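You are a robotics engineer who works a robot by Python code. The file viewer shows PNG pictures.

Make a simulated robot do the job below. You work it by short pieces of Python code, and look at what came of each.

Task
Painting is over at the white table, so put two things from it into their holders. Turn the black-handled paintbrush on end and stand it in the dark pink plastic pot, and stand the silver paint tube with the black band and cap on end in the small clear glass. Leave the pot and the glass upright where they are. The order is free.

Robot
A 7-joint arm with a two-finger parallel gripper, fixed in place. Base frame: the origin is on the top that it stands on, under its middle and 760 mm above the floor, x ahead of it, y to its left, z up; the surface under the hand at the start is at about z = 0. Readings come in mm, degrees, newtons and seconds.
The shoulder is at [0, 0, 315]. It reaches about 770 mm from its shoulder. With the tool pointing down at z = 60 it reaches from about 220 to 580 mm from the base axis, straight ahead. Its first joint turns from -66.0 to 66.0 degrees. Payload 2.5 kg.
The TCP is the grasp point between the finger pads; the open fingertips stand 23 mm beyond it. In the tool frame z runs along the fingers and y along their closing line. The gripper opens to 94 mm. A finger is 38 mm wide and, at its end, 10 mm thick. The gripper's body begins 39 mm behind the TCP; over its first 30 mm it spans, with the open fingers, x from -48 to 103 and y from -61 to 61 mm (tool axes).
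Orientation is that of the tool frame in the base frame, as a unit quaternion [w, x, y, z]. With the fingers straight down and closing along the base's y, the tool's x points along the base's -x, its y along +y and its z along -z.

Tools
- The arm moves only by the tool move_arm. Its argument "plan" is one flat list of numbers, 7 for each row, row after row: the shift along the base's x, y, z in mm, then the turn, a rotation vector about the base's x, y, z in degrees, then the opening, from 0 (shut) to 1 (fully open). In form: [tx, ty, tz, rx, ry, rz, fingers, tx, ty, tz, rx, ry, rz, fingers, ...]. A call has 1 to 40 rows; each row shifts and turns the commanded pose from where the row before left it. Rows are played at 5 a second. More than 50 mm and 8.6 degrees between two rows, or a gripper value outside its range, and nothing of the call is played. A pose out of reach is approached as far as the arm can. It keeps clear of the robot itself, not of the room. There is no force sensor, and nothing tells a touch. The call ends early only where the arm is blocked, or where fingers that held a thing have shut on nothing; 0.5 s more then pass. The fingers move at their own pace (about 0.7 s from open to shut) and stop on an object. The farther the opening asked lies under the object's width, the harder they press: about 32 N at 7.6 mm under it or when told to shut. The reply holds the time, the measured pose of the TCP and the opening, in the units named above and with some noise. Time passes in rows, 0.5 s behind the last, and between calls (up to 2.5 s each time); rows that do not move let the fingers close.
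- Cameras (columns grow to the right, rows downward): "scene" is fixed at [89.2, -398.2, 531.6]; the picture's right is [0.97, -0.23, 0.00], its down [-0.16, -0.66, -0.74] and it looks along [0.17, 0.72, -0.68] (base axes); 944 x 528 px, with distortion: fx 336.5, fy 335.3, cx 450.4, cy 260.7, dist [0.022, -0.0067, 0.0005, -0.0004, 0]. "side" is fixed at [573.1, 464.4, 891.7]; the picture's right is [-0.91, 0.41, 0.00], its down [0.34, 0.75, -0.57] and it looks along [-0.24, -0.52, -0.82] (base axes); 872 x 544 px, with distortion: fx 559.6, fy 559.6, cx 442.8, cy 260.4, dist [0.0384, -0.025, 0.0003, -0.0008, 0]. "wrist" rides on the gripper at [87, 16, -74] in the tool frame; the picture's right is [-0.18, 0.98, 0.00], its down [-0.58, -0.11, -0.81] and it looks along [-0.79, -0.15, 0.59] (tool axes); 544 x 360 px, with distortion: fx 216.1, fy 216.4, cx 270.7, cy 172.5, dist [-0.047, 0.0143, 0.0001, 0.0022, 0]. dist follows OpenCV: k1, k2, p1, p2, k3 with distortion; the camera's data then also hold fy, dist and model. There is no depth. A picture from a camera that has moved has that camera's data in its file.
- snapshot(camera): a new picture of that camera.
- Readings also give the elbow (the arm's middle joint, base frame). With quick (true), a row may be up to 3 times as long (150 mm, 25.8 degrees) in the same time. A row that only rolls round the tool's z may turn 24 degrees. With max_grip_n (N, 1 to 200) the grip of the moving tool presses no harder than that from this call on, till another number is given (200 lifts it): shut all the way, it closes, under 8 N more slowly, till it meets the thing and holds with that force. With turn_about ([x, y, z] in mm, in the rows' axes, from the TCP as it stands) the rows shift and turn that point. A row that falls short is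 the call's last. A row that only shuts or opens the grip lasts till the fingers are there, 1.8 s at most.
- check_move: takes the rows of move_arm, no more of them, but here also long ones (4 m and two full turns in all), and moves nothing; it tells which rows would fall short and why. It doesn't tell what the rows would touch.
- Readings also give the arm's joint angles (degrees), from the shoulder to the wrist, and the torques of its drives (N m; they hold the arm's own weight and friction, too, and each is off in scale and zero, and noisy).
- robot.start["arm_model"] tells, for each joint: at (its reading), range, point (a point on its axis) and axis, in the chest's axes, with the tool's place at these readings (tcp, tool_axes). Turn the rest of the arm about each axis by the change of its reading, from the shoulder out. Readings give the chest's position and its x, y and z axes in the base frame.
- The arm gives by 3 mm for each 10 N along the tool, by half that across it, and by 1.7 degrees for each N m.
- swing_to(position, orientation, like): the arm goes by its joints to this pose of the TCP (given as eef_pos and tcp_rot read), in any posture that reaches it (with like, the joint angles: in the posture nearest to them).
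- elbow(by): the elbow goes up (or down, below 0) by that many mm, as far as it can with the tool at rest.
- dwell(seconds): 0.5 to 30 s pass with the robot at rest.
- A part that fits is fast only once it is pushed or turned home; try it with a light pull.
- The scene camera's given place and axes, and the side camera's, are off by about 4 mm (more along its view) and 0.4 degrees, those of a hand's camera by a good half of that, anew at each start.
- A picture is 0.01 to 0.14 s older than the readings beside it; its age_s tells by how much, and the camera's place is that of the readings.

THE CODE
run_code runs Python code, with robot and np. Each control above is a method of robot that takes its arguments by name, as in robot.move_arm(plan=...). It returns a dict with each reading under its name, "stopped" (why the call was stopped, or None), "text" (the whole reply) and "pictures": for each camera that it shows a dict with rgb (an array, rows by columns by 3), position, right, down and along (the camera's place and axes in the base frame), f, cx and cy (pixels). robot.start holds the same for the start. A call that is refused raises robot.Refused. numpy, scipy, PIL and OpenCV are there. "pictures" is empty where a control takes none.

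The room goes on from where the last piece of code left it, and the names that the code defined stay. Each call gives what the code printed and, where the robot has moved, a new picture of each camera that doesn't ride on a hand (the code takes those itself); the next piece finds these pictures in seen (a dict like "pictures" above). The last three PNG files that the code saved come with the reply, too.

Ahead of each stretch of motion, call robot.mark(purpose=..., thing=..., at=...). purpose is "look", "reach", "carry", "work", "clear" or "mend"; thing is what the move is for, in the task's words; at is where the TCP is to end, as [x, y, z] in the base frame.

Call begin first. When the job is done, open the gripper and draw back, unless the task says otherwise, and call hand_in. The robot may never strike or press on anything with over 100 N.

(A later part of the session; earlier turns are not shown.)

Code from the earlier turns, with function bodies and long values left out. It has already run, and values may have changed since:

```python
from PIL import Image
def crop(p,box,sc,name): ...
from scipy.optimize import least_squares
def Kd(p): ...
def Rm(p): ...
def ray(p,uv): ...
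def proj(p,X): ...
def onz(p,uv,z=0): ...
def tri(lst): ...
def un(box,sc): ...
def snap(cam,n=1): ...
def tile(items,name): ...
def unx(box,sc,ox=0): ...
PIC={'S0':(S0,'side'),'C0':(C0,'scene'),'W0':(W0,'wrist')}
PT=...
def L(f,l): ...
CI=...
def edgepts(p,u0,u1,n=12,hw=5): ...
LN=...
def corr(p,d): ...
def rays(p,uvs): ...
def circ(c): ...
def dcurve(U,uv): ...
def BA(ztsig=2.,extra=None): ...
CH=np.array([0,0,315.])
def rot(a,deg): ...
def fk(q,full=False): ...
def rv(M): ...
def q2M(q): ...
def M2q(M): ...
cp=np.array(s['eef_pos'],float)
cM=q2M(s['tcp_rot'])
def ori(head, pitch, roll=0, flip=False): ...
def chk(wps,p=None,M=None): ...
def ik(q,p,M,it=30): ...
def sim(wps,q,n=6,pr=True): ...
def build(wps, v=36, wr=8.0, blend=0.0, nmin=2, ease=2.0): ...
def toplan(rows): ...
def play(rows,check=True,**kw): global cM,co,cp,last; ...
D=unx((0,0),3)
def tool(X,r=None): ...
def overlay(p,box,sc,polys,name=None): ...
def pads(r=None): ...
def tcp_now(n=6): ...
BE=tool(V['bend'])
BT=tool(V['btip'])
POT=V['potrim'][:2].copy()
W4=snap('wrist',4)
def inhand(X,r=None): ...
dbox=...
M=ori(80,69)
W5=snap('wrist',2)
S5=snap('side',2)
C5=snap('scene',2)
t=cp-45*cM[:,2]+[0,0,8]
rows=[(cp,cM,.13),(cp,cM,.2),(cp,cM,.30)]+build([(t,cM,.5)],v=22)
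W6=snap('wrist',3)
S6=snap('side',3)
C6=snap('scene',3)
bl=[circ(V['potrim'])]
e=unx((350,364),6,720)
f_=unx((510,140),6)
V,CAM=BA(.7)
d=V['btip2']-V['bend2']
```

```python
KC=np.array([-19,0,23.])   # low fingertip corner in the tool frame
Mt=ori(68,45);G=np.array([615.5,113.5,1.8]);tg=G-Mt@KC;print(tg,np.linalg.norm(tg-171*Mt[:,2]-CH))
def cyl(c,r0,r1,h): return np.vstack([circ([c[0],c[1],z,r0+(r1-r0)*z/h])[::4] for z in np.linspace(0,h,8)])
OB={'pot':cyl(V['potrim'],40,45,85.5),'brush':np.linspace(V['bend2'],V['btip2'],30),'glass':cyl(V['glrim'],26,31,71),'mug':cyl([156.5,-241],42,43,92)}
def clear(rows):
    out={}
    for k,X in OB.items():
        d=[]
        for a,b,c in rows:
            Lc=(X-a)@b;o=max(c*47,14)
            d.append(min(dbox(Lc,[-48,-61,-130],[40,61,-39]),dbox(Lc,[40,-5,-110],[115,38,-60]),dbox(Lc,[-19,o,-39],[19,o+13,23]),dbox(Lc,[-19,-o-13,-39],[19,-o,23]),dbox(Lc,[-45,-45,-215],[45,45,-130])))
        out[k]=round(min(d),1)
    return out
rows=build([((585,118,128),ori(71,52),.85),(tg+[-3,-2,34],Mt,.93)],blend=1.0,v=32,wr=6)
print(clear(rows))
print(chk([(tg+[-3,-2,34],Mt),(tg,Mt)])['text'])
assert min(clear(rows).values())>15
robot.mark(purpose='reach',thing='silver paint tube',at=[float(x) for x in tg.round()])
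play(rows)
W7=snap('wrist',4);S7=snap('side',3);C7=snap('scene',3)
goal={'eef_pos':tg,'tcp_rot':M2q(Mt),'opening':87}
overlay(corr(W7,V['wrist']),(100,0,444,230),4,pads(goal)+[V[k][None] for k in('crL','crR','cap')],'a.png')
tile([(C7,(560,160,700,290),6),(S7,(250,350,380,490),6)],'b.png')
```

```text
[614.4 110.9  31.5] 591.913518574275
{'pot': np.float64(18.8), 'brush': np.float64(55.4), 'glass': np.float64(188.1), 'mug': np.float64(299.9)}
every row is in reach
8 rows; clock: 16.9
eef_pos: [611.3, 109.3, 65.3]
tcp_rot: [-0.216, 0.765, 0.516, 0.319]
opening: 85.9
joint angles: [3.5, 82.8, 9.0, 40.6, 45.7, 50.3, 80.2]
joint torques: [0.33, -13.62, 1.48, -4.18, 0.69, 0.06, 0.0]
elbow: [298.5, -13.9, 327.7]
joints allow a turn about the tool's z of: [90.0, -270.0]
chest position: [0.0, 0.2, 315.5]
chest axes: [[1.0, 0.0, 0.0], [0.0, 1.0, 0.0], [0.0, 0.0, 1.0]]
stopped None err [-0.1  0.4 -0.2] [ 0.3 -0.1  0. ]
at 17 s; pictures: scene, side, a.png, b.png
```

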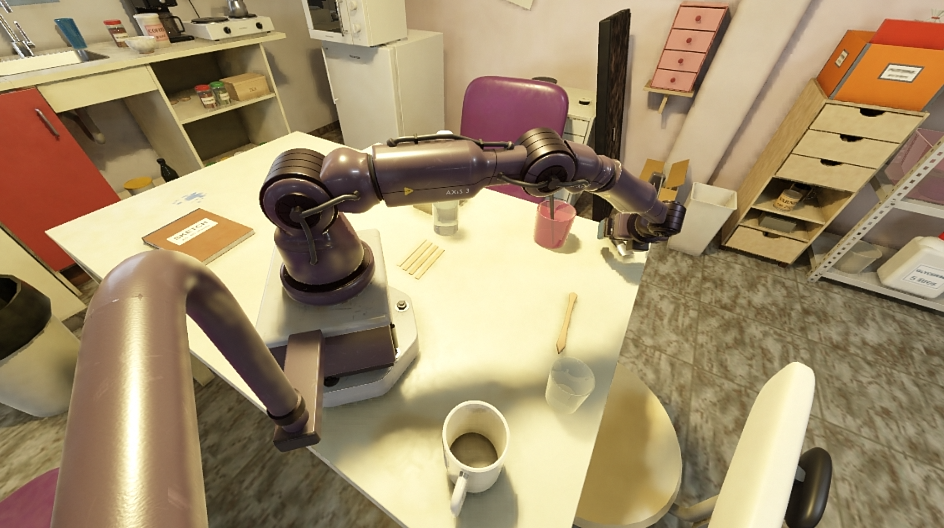

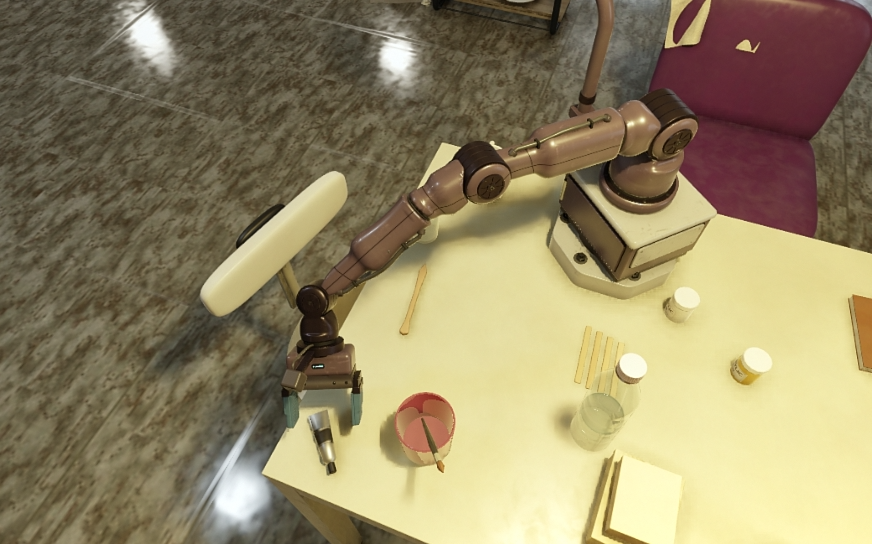

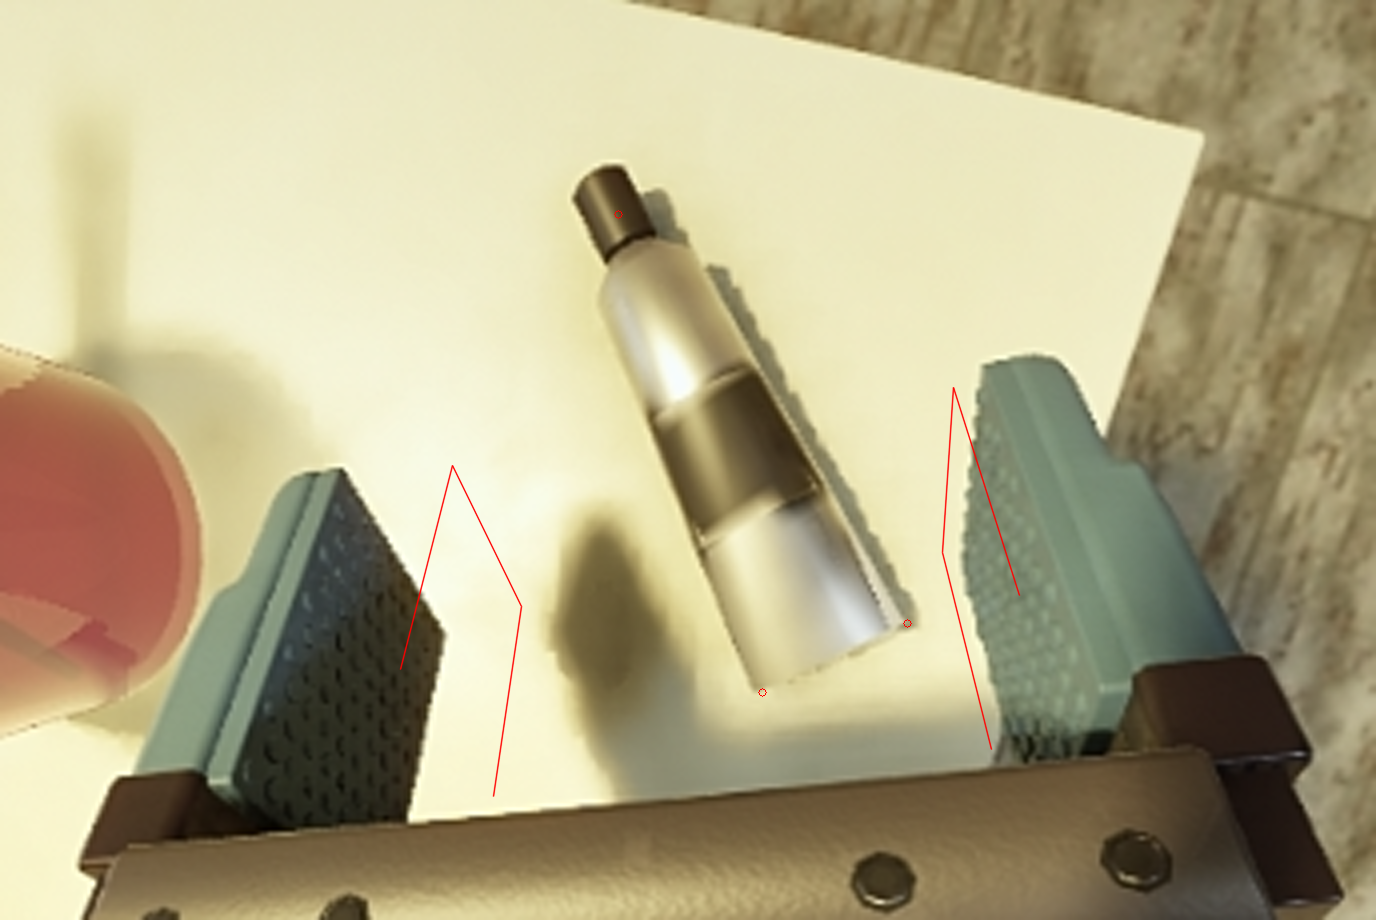

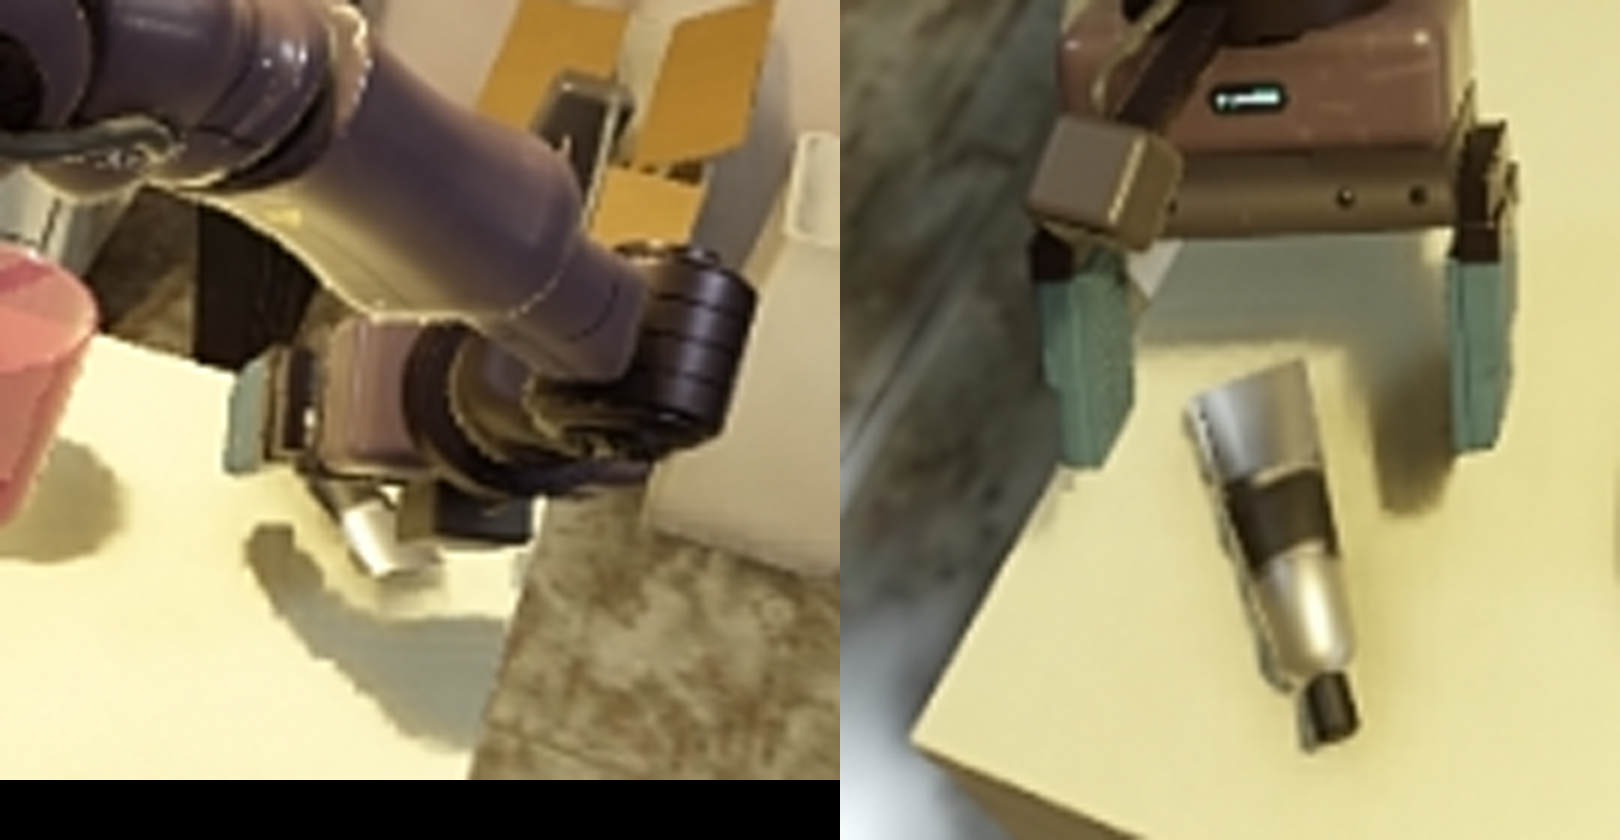

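```python
tg=tg+[0,0,.4]
rows=build([(tg,Mt,.90)],v=15)
rows+=[(tg,Mt,o/94) for o in (76,68,61,54,47,40)]
robot.mark(purpose='reach',thing='silver paint tube',at=[float(x) for x in tg.round()])
play(rows)
W8=snap('wrist',4);S8=snap('side',3);C8=snap('scene',3)
hd=np.array([np.cos(np.radians(68)),np.sin(np.radians(68)),0]);c0=inhand(KC);c0[2]=11
overlay(corr(W8,V['wrist']),(100,0,444,230),4,pads()+[np.array([c0-14*hd,c0+86*hd])],'a.png')
tile([(C8,(560,160,700,290),6),(S8,(250,350,380,490),6)],'b.png')
```

```text
10 rows; clock: 20.6
eef_pos: [615.3, 111.3, 30.9]
tcp_rot: [-0.215, 0.765, 0.516, 0.319]
opening: 40.9
joint angles: [2.4, 90.6, 8.5, 31.1, 45.2, 51.7, 81.4]
joint torques: [-0.16, -13.06, 1.24, -4.32, 0.64, 0.13, 0.03]
elbow: [299.1, -8.0, 284.4]
joints allow a turn about the tool's z of: [90.0, -270.0]
chest position: [0.0, 0.2, 315.5]
chest axes: [[1.0, 0.0, 0.0], [0.0, 1.0, 0.0], [0.0, 0.0, 1.0]]
stopped None err [ 0.9  0.4 -1. ] [ 0.2 -0.1 -0. ]
at 21 s; pictures: scene, side, a.png, b.png
```

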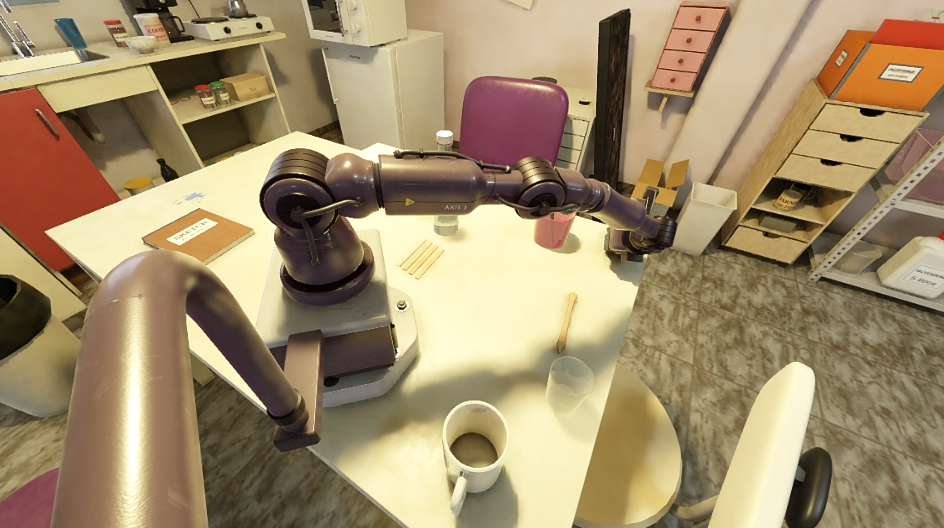

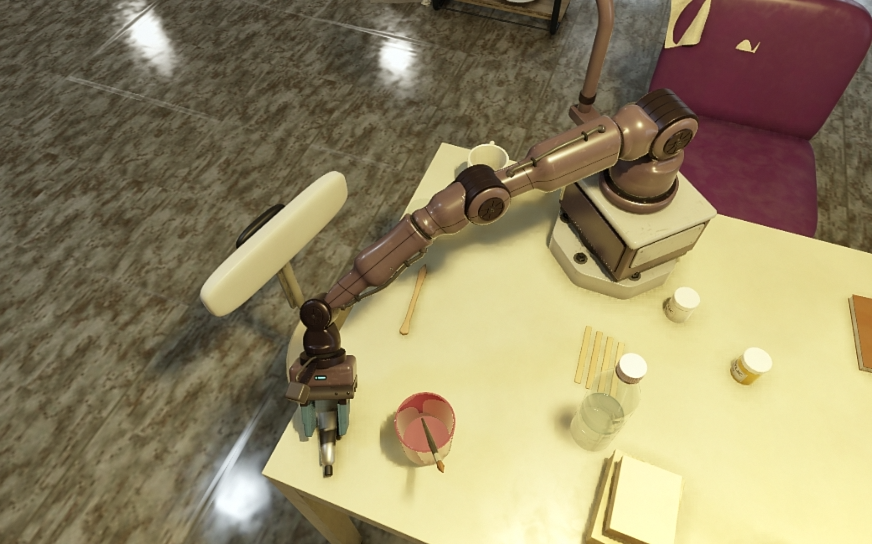

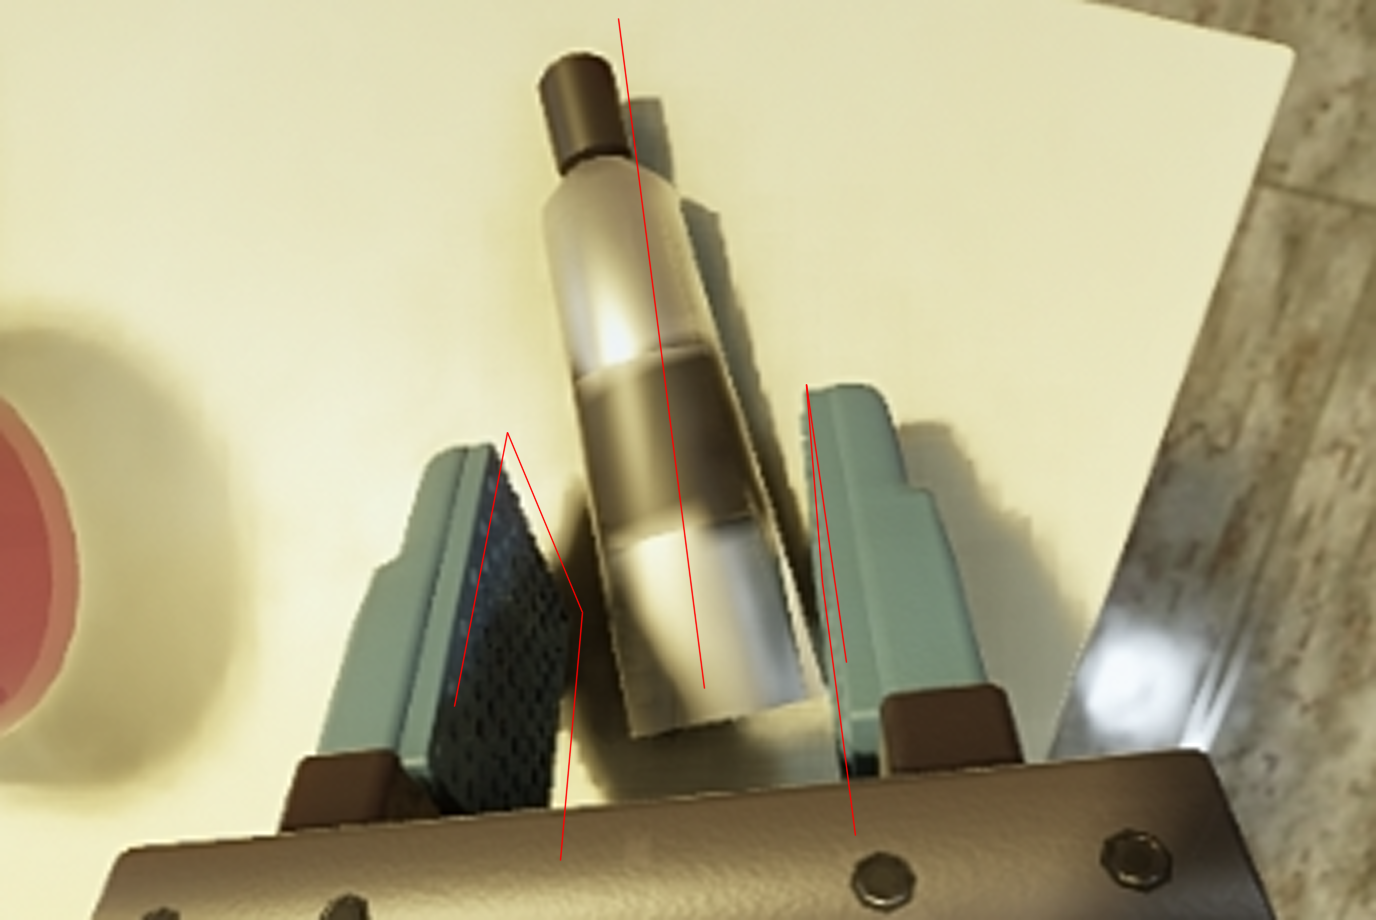

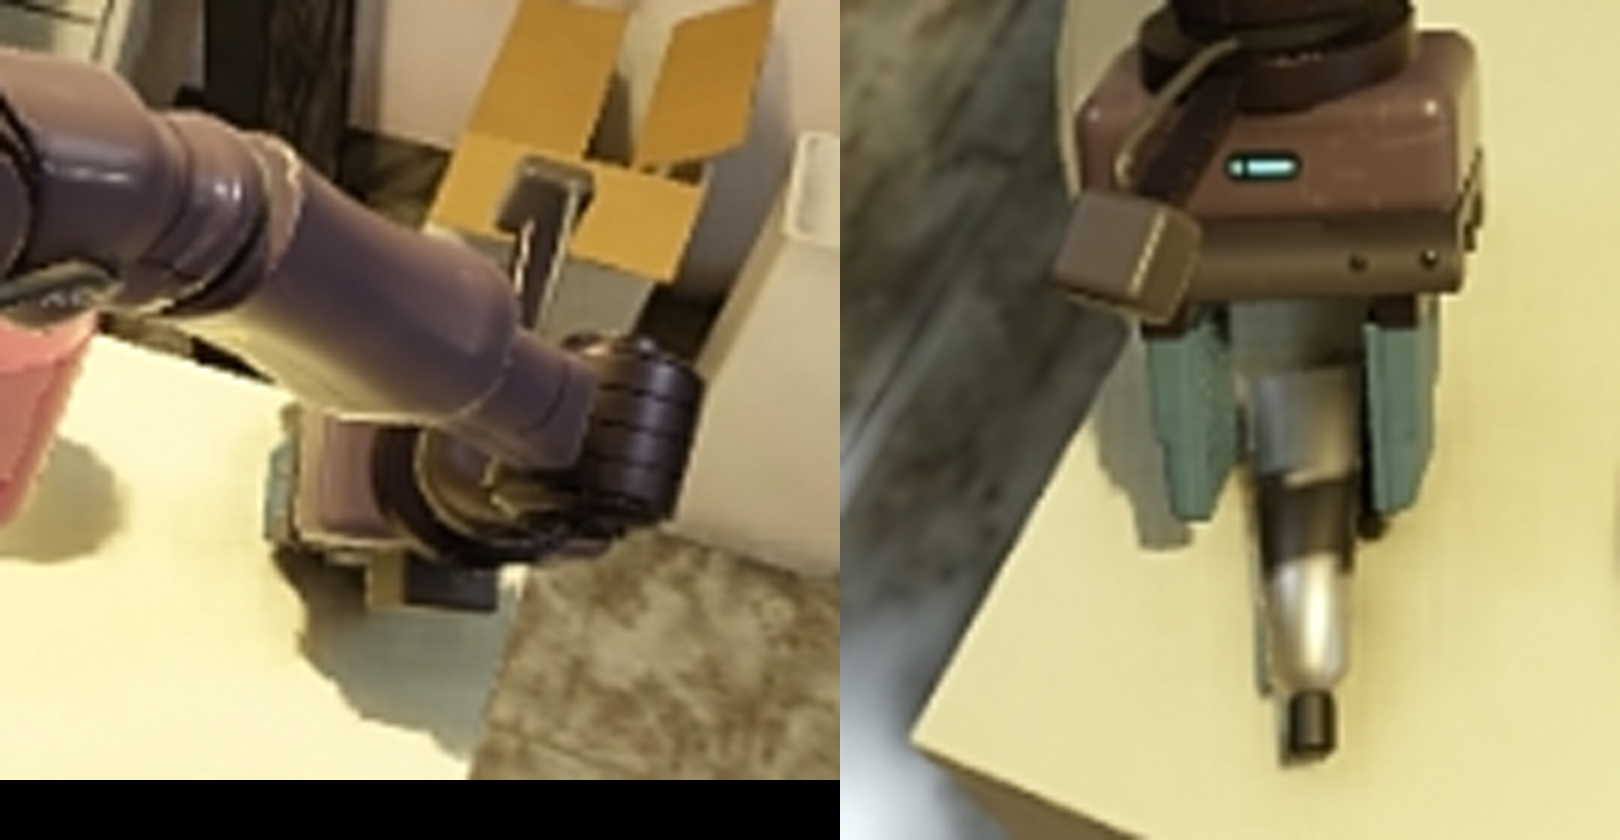

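```python
GL=V['glrim'][:2].copy()
fl={'W0':L(unx((158,0),9,855),[(1110,20),(1150,80),(1200,125),(1260,148)]),'C0':L(unx((540,350),12,700),[(900,405),(950,398),(1020,418),(1080,460),(1130,510)]),'S0':L(unx((400,190),14),[(215,520),(270,480),(350,468),(430,485)])}
so=least_squares(lambda x:np.concatenate([dcurve(proj(CAM[n],circ([*GL,*x])),uv) for n,uv in fl.items()]),[4,23]);print(so.x,so.fun)
E=unx((100,0),4);w8=corr(W8,V['wrist']);nd=np.array([hd[1],-hd[0],0])
for nm,uv in(('crR',(634,738)),('crL',(826,695)),('capL',(538,88)),('capR',(612,66)),('shL',(543,212)),('shR',(678,190))):
    X=onz(w8,E(*uv),11)-c0;print(nm,X@hd,X@nd)
Image.fromarray(np.hstack([overlay(corr(C8,V['scene']),(540,350,600,420),12,[circ(V['glrim']),circ([*GL,*so.x])]),overlay(corr(C8,V['scene']),(540,350,600,420),12,[])])).save('a.png')
```

```text
[-0.3 25.6] [-0.   0.1 -0.1 -0.3  0.7  0.  -0.1  0.  -0.3  0.  -0.3 -0.   0.2]
crR -20.824761600071422 -12.382684651312243
crL -17.196372920886283 18.96563136000866
capL 78.85520209523582 -13.330839365435736
capR 79.60389734981305 -1.8210552513076181
shL 61.24142103790999 -15.154222215662312
shR 60.54010854604431 5.620576121443167
at 21 s; pictures: a.png
```

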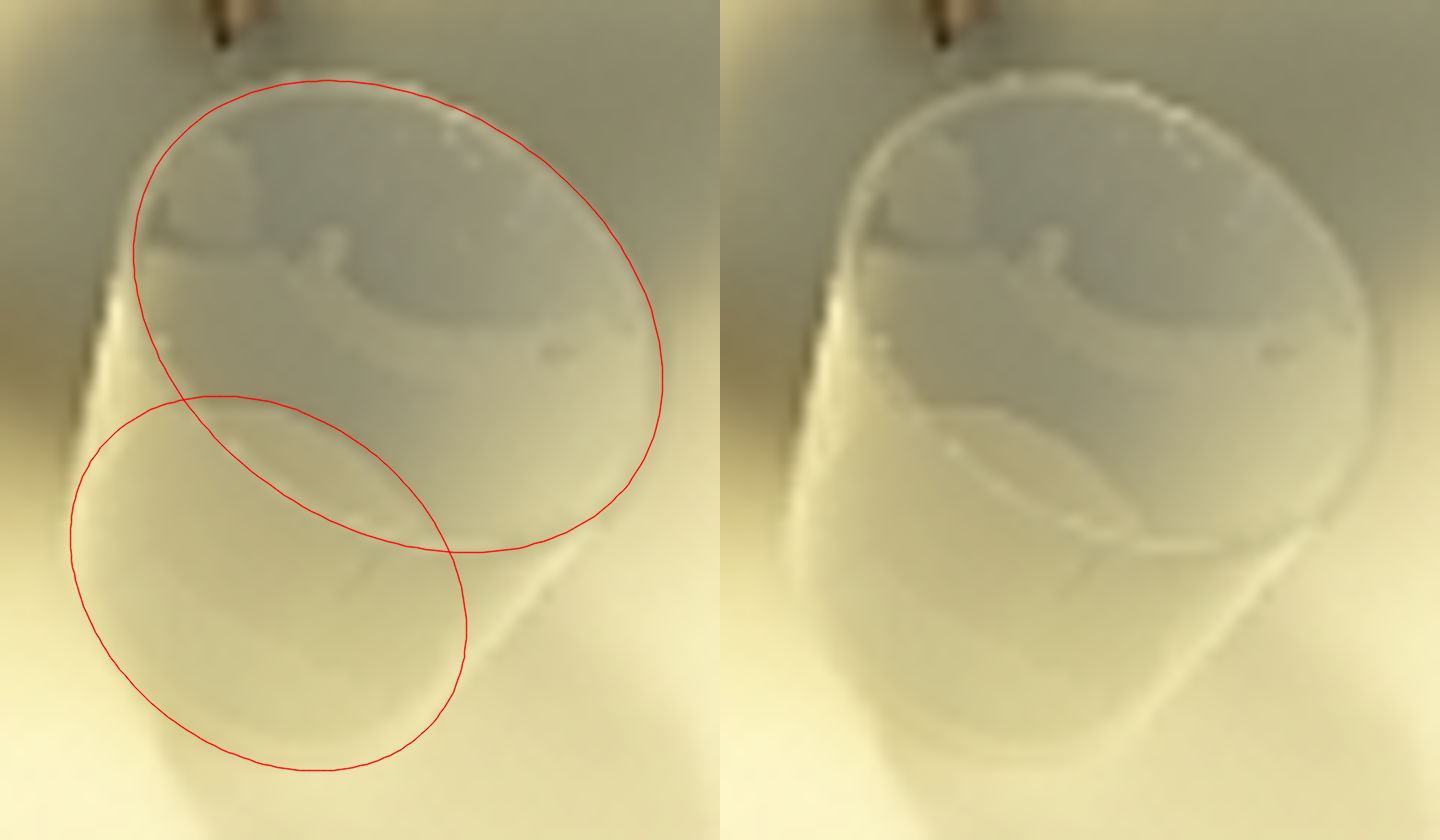

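```python
G2=cp+cM@KC-4.5*hd+[0,0,.5];Mt2=ori(68,53);tg2=G2-Mt2@KC
rows=build([(tg2,Mt2,37/94)],wr=6)
rows+=[(tg2,Mt2,31/94),(tg2,Mt2,0.0)]
robot.mark(purpose='reach',thing='silver paint tube',at=[float(x) for x in tg2.round()])
play(rows,max_grip_n=20)
W9=snap('wrist',4);S9=snap('side',3);C9=snap('scene',3)
c0=inhand(KC);c0[2]=11
overlay(corr(W9,V['wrist']),(100,0,444,230),4,pads()+[np.array([c0-14*hd,c0+85*hd])],'a.png')
tile([(C9,(560,160,700,290),6),(S9,(250,350,380,490),6)],'b.png')
```

```text
5 rows; clock: 22.3
eef_pos: [612.0, 103.8, 31.0]
tcp_rot: [-0.248, 0.742, 0.5, 0.37]
opening: 30.7
joint angles: [6.9, 91.2, 14.5, 34.5, 49.4, 51.6, 72.1]
joint torques: [-0.09, -12.93, 1.72, -4.34, 0.69, 0.31, 0.05]
elbow: [299.8, -27.0, 284.2]
joints allow a turn about the tool's z of: [100.0, -260.0]
chest position: [0.0, 0.2, 315.5]
chest axes: [[1.0, 0.0, 0.0], [0.0, 1.0, 0.0], [0.0, 0.0, 1.0]]
stopped None err [ 0.8  0.9 -0.7] [-0.1 -0.1 -0.1]
at 22 s; pictures: scene, side, a.png, b.png
```

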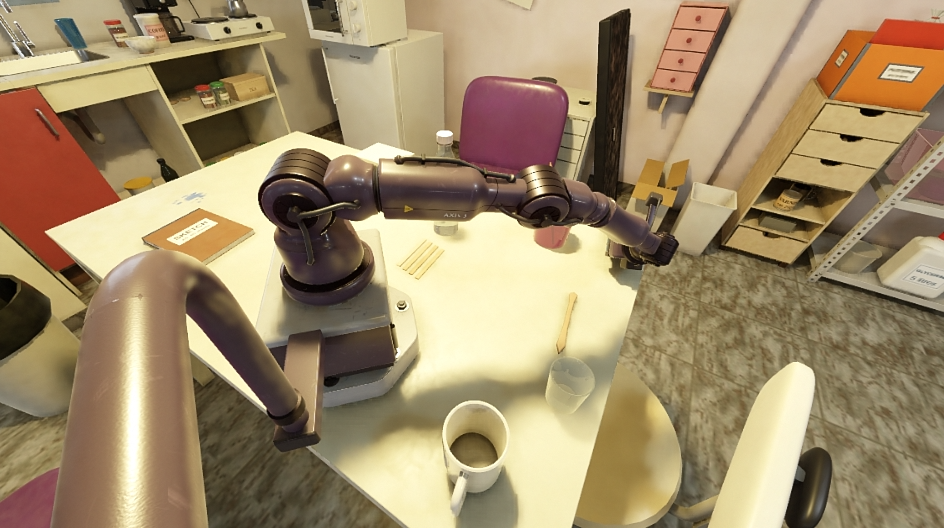

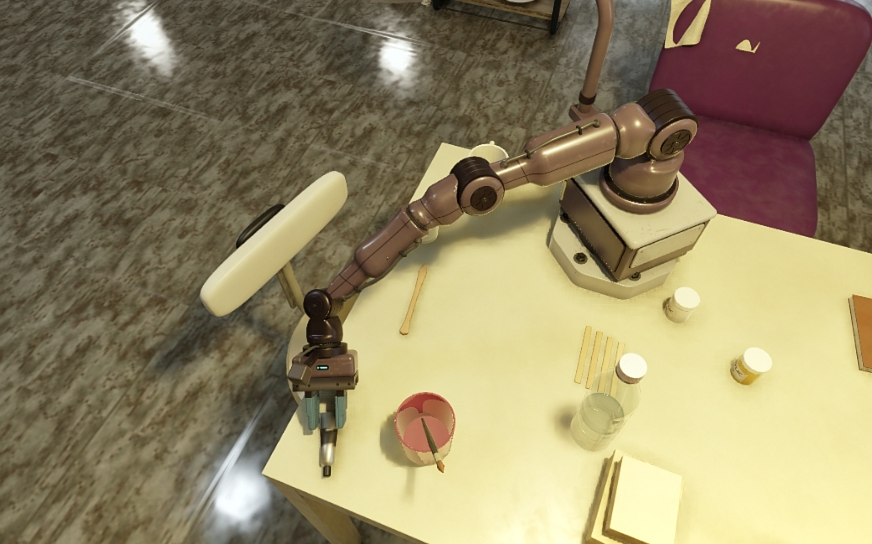

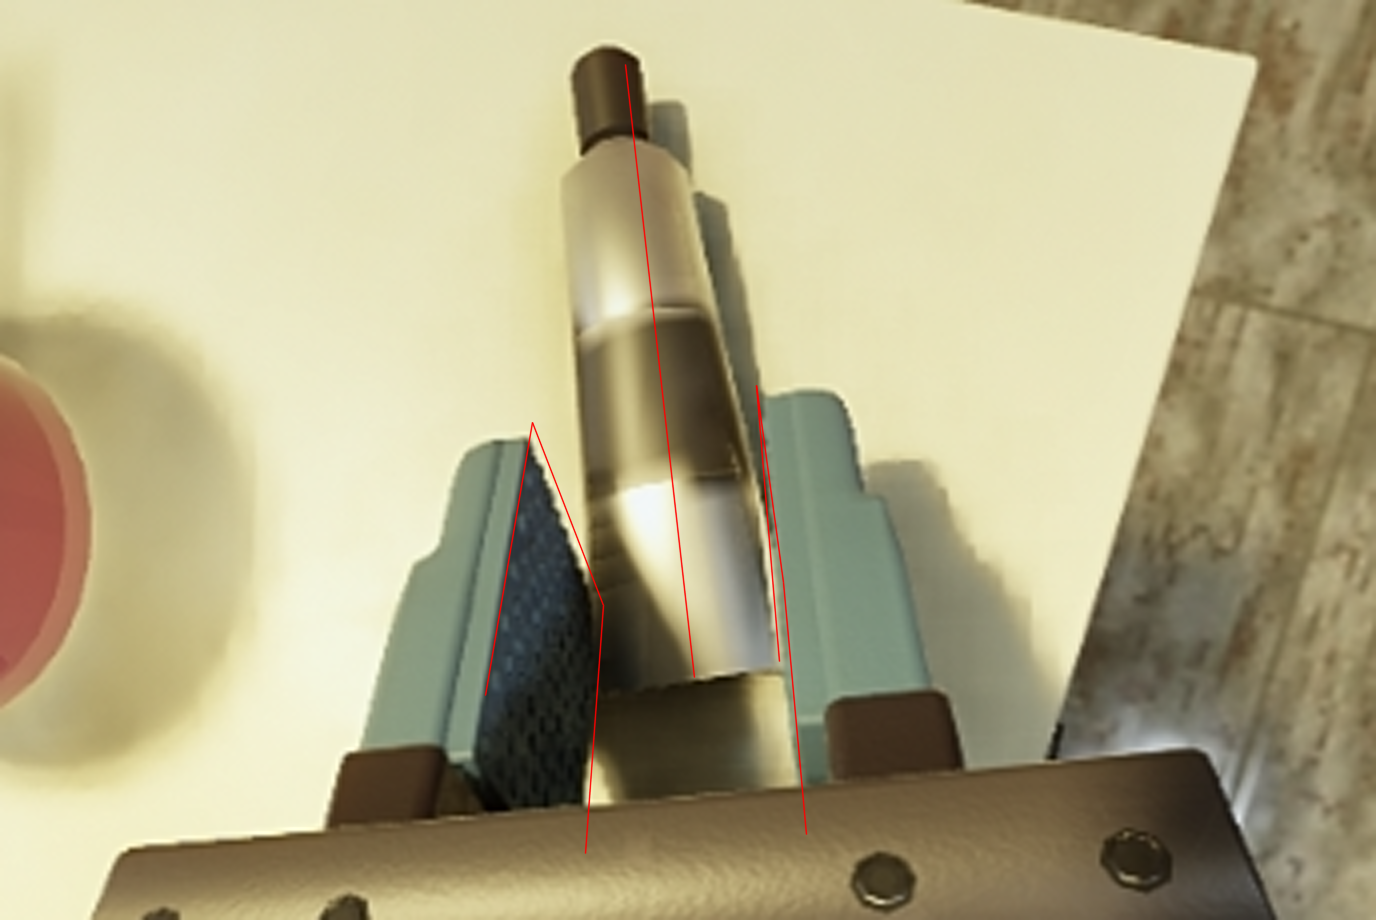

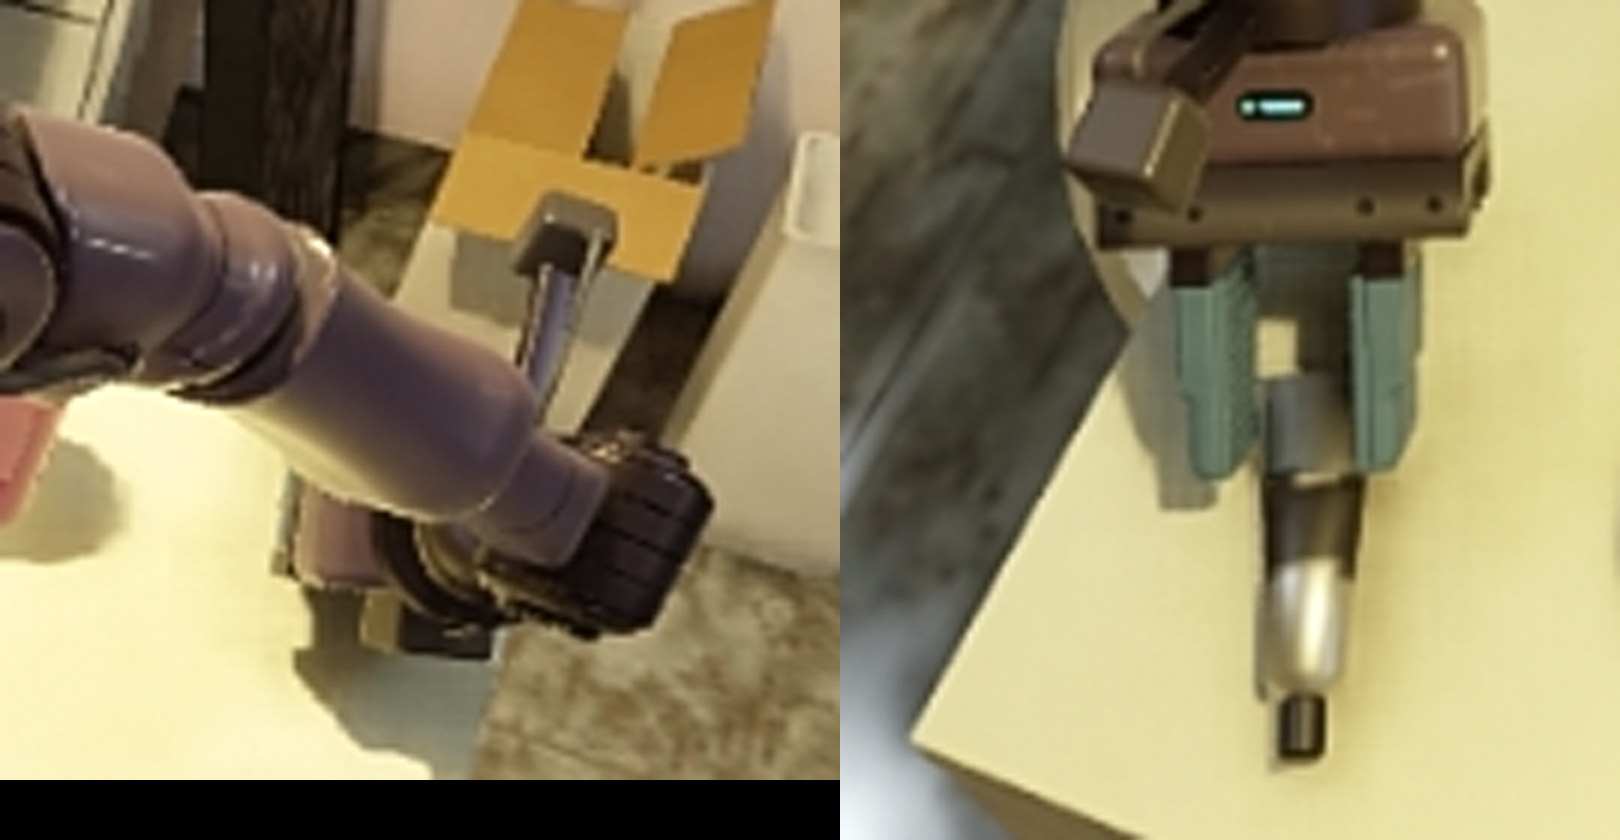

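```python
TC=tool(c0+85*hd-1.5*nd);TR=tool(c0-14*hd);print(TC,TR)
HG=52;hg=np.array([np.cos(np.radians(HG)),np.sin(np.radians(HG)),0]);Mg=ori(HG,-24)
ab=np.r_[GL,92]+4*hg-Mg@TC;fin=np.r_[GL,7]+7.5*hg-Mg@TC
rows=build([(cp+[-8,-3,50],ori(68,52),0),(ab+[30,30,6],ori(54,-17),0),(ab,Mg,0)],blend=.9,v=32,wr=6.5,ease=3)
for a,b,c in rows: print(a,a+b@TC)
print(clear(rows),robot.check_move(plan=toplan(rows+[(fin,Mg,0)]))['text'])
robot.mark(purpose='carry',thing='silver paint tube',at=[float(x) for x in fin.round()])
play(build([(cp+[-6,-2,35],cM,0)],v=22),max_grip_n=24)
W10=snap('wrist',2)
tile([(W9,(190,0,350,220),5),(W10,(190,0,350,220),5)],'a.png')
```

```text
[39.4 -1.6 85.4] [-20.2   0.    6.4]
[609.5 101.9  39.8] [642.4 187.6  19.4]
[604.7  98.8  57.5] [637.6 184.2  35.7]
[591.9  87.7  80.6] [624.9 171.6  54. ]
[572.4  68.3  94.8] [605.3 149.2  59.9]
[551.7  47.2 104.6] [584.2 124.1  61.2]
[531.   26.  113.8] [562.5  98.1  62.3]
[510.3   4.7 123.1] [540.2  71.4  63.9]
[489.5 -16.5 132.3] [517.6  44.1  66.1]
[468.8 -37.7 141.5] [494.4  16.3  68.9]
[448.  -59.  150.8] [470.9 -12.1  72.5]
[427.3 -80.2 160. ] [447.  -40.8  76.9]
[ 406.5 -101.5  169.2] [422.7 -69.9  82.1]
[ 385.7 -122.8  178.2] [398.  -99.3  87.9]
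[ 364.5 -144.4  185.3] [ 372.6 -129.    92.8]
[ 344.2 -164.9  187.5] [ 347.9 -156.7   93.9]
[ 331.1 -178.1  186.7] [ 331.9 -174.2   92.7]
[ 325.2 -184.   186. ] [ 324.7 -181.9   92. ]
{'pot': np.float64(60.5), 'brush': np.float64(108.8), 'glass': np.float64(86.3), 'mug': np.float64(127.1)} every row is in reach
4 rows; clock: 23.5
eef_pos: [604.2, 100.4, 67.0]
tcp_rot: [-0.248, 0.742, 0.5, 0.37]
opening: 30.4
joint angles: [8.9, 82.2, 15.7, 46.6, 50.1, 48.9, 69.9]
joint torques: [-0.02, -13.19, 2.08, -4.38, 0.74, 0.33, 0.03]
elbow: [297.1, -39.1, 329.9]
joints allow a turn about the tool's z of: [100.0, -270.0]
chest position: [0.0, 0.2, 315.5]
chest axes: [[1.0, 0.0, 0.0], [0.0, 1.0, 0.0], [0.0, 0.0, 1.0]]
stopped None err [-1.  -0.5  0.3] [-0.1 -0.1 -0.1]
at 24 s; pictures: scene, side, a.png
```

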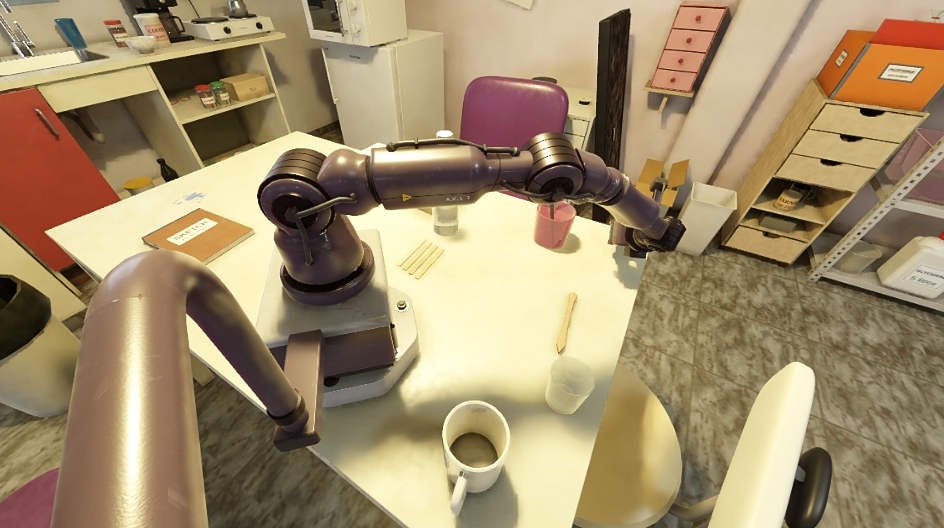

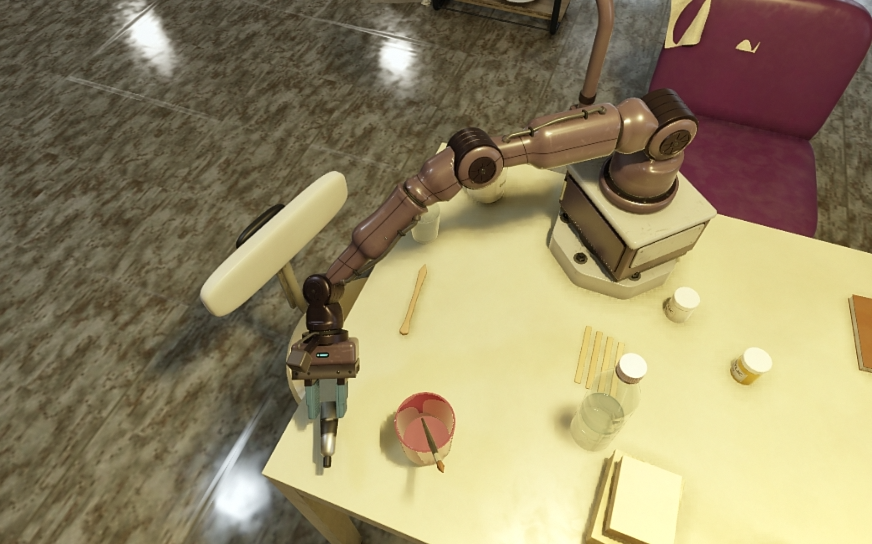

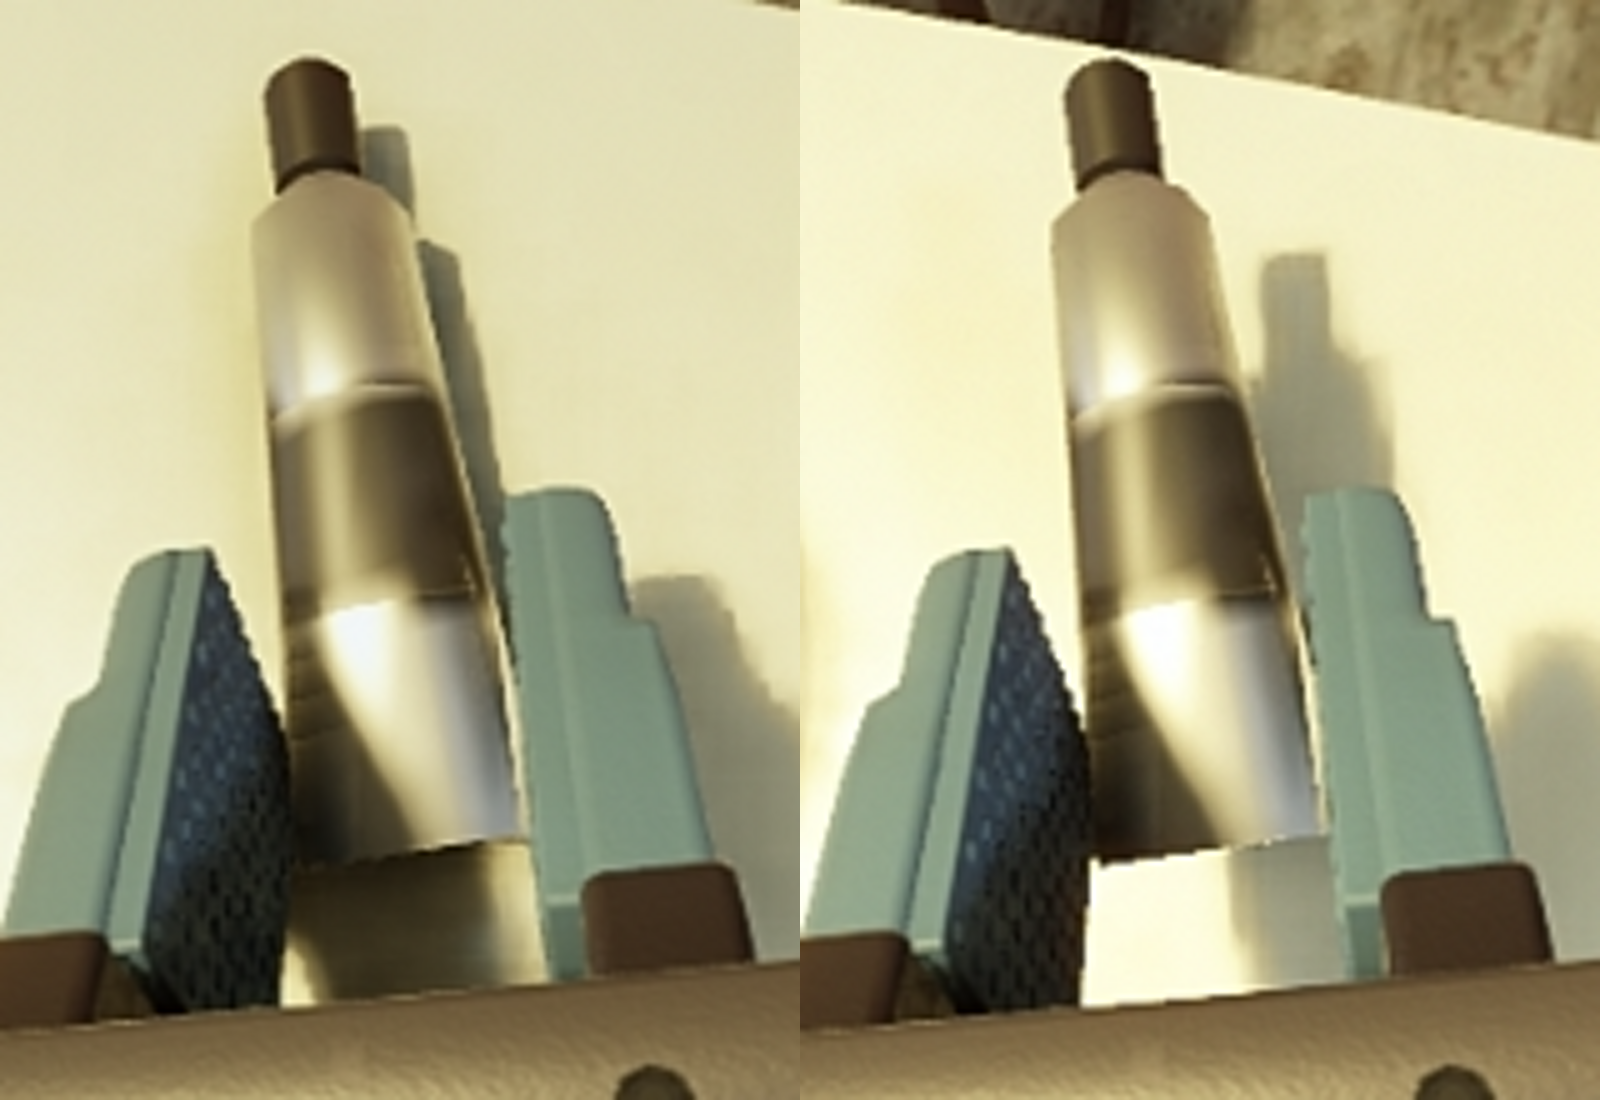

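```python
rows=build([(cp+[-18,-14,28],ori(67,49),0),(ab+[30,30,6],ori(54,-17),0),(ab,Mg,0)],blend=.9,v=32,wr=6.5,ease=3)
print(clear(rows),min(np.linalg.norm(OB['glass']-(a+b@TC),axis=1).min() for a,b,c in rows))
robot.mark(purpose='carry',thing='silver paint tube',at=[float(x) for x in fin.round()])
play(rows)
W11=snap('wrist',4);S11=snap('side',3);C11=snap('scene',3)
bl=[circ(V['glrim']),circ(V['glbot']),inhand([TC,TR])]
Image.fromarray(np.hstack([overlay(corr(W11,V['wrist']),(170,0,350,200),4,bl),overlay(W11,(170,0,350,200),4,[])])).save('a.png')
Image.fromarray(np.hstack([overlay(corr(C11,V['scene']),(520,270,650,430),6,bl),overlay(corr(S11,V['side']),(360,100,480,260),6,bl)])).save('b.png')
```

```text
{'pot': np.float64(70.2), 'brush': np.float64(119.4), 'glass': np.float64(86.3), 'mug': np.float64(127.1)} 24.081018185481692
16 rows; clock: 27.2
eef_pos: [324.5, -182.8, 188.0]
tcp_rot: [0.093, 0.879, 0.429, -0.187]
opening: 30.4
joint angles: [-12.2, 37.6, -39.6, 109.6, -0.4, 46.4, 105.7]
joint torques: [0.31, -7.37, -2.0, -3.35, -0.21, 0.24, 0.01]
elbow: [201.5, 27.2, 537.5]
joints allow a turn about the tool's z of: [120.0, -320.0]
chest position: [0.0, 0.2, 315.5]
chest axes: [[1.0, 0.0, 0.0], [0.0, 1.0, 0.0], [0.0, 0.0, 1.0]]
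stopped None err [-0.7  1.2  2. ] [-0.2 -0.1  0.1]
at 27 s; pictures: scene, side, a.png, b.png
```

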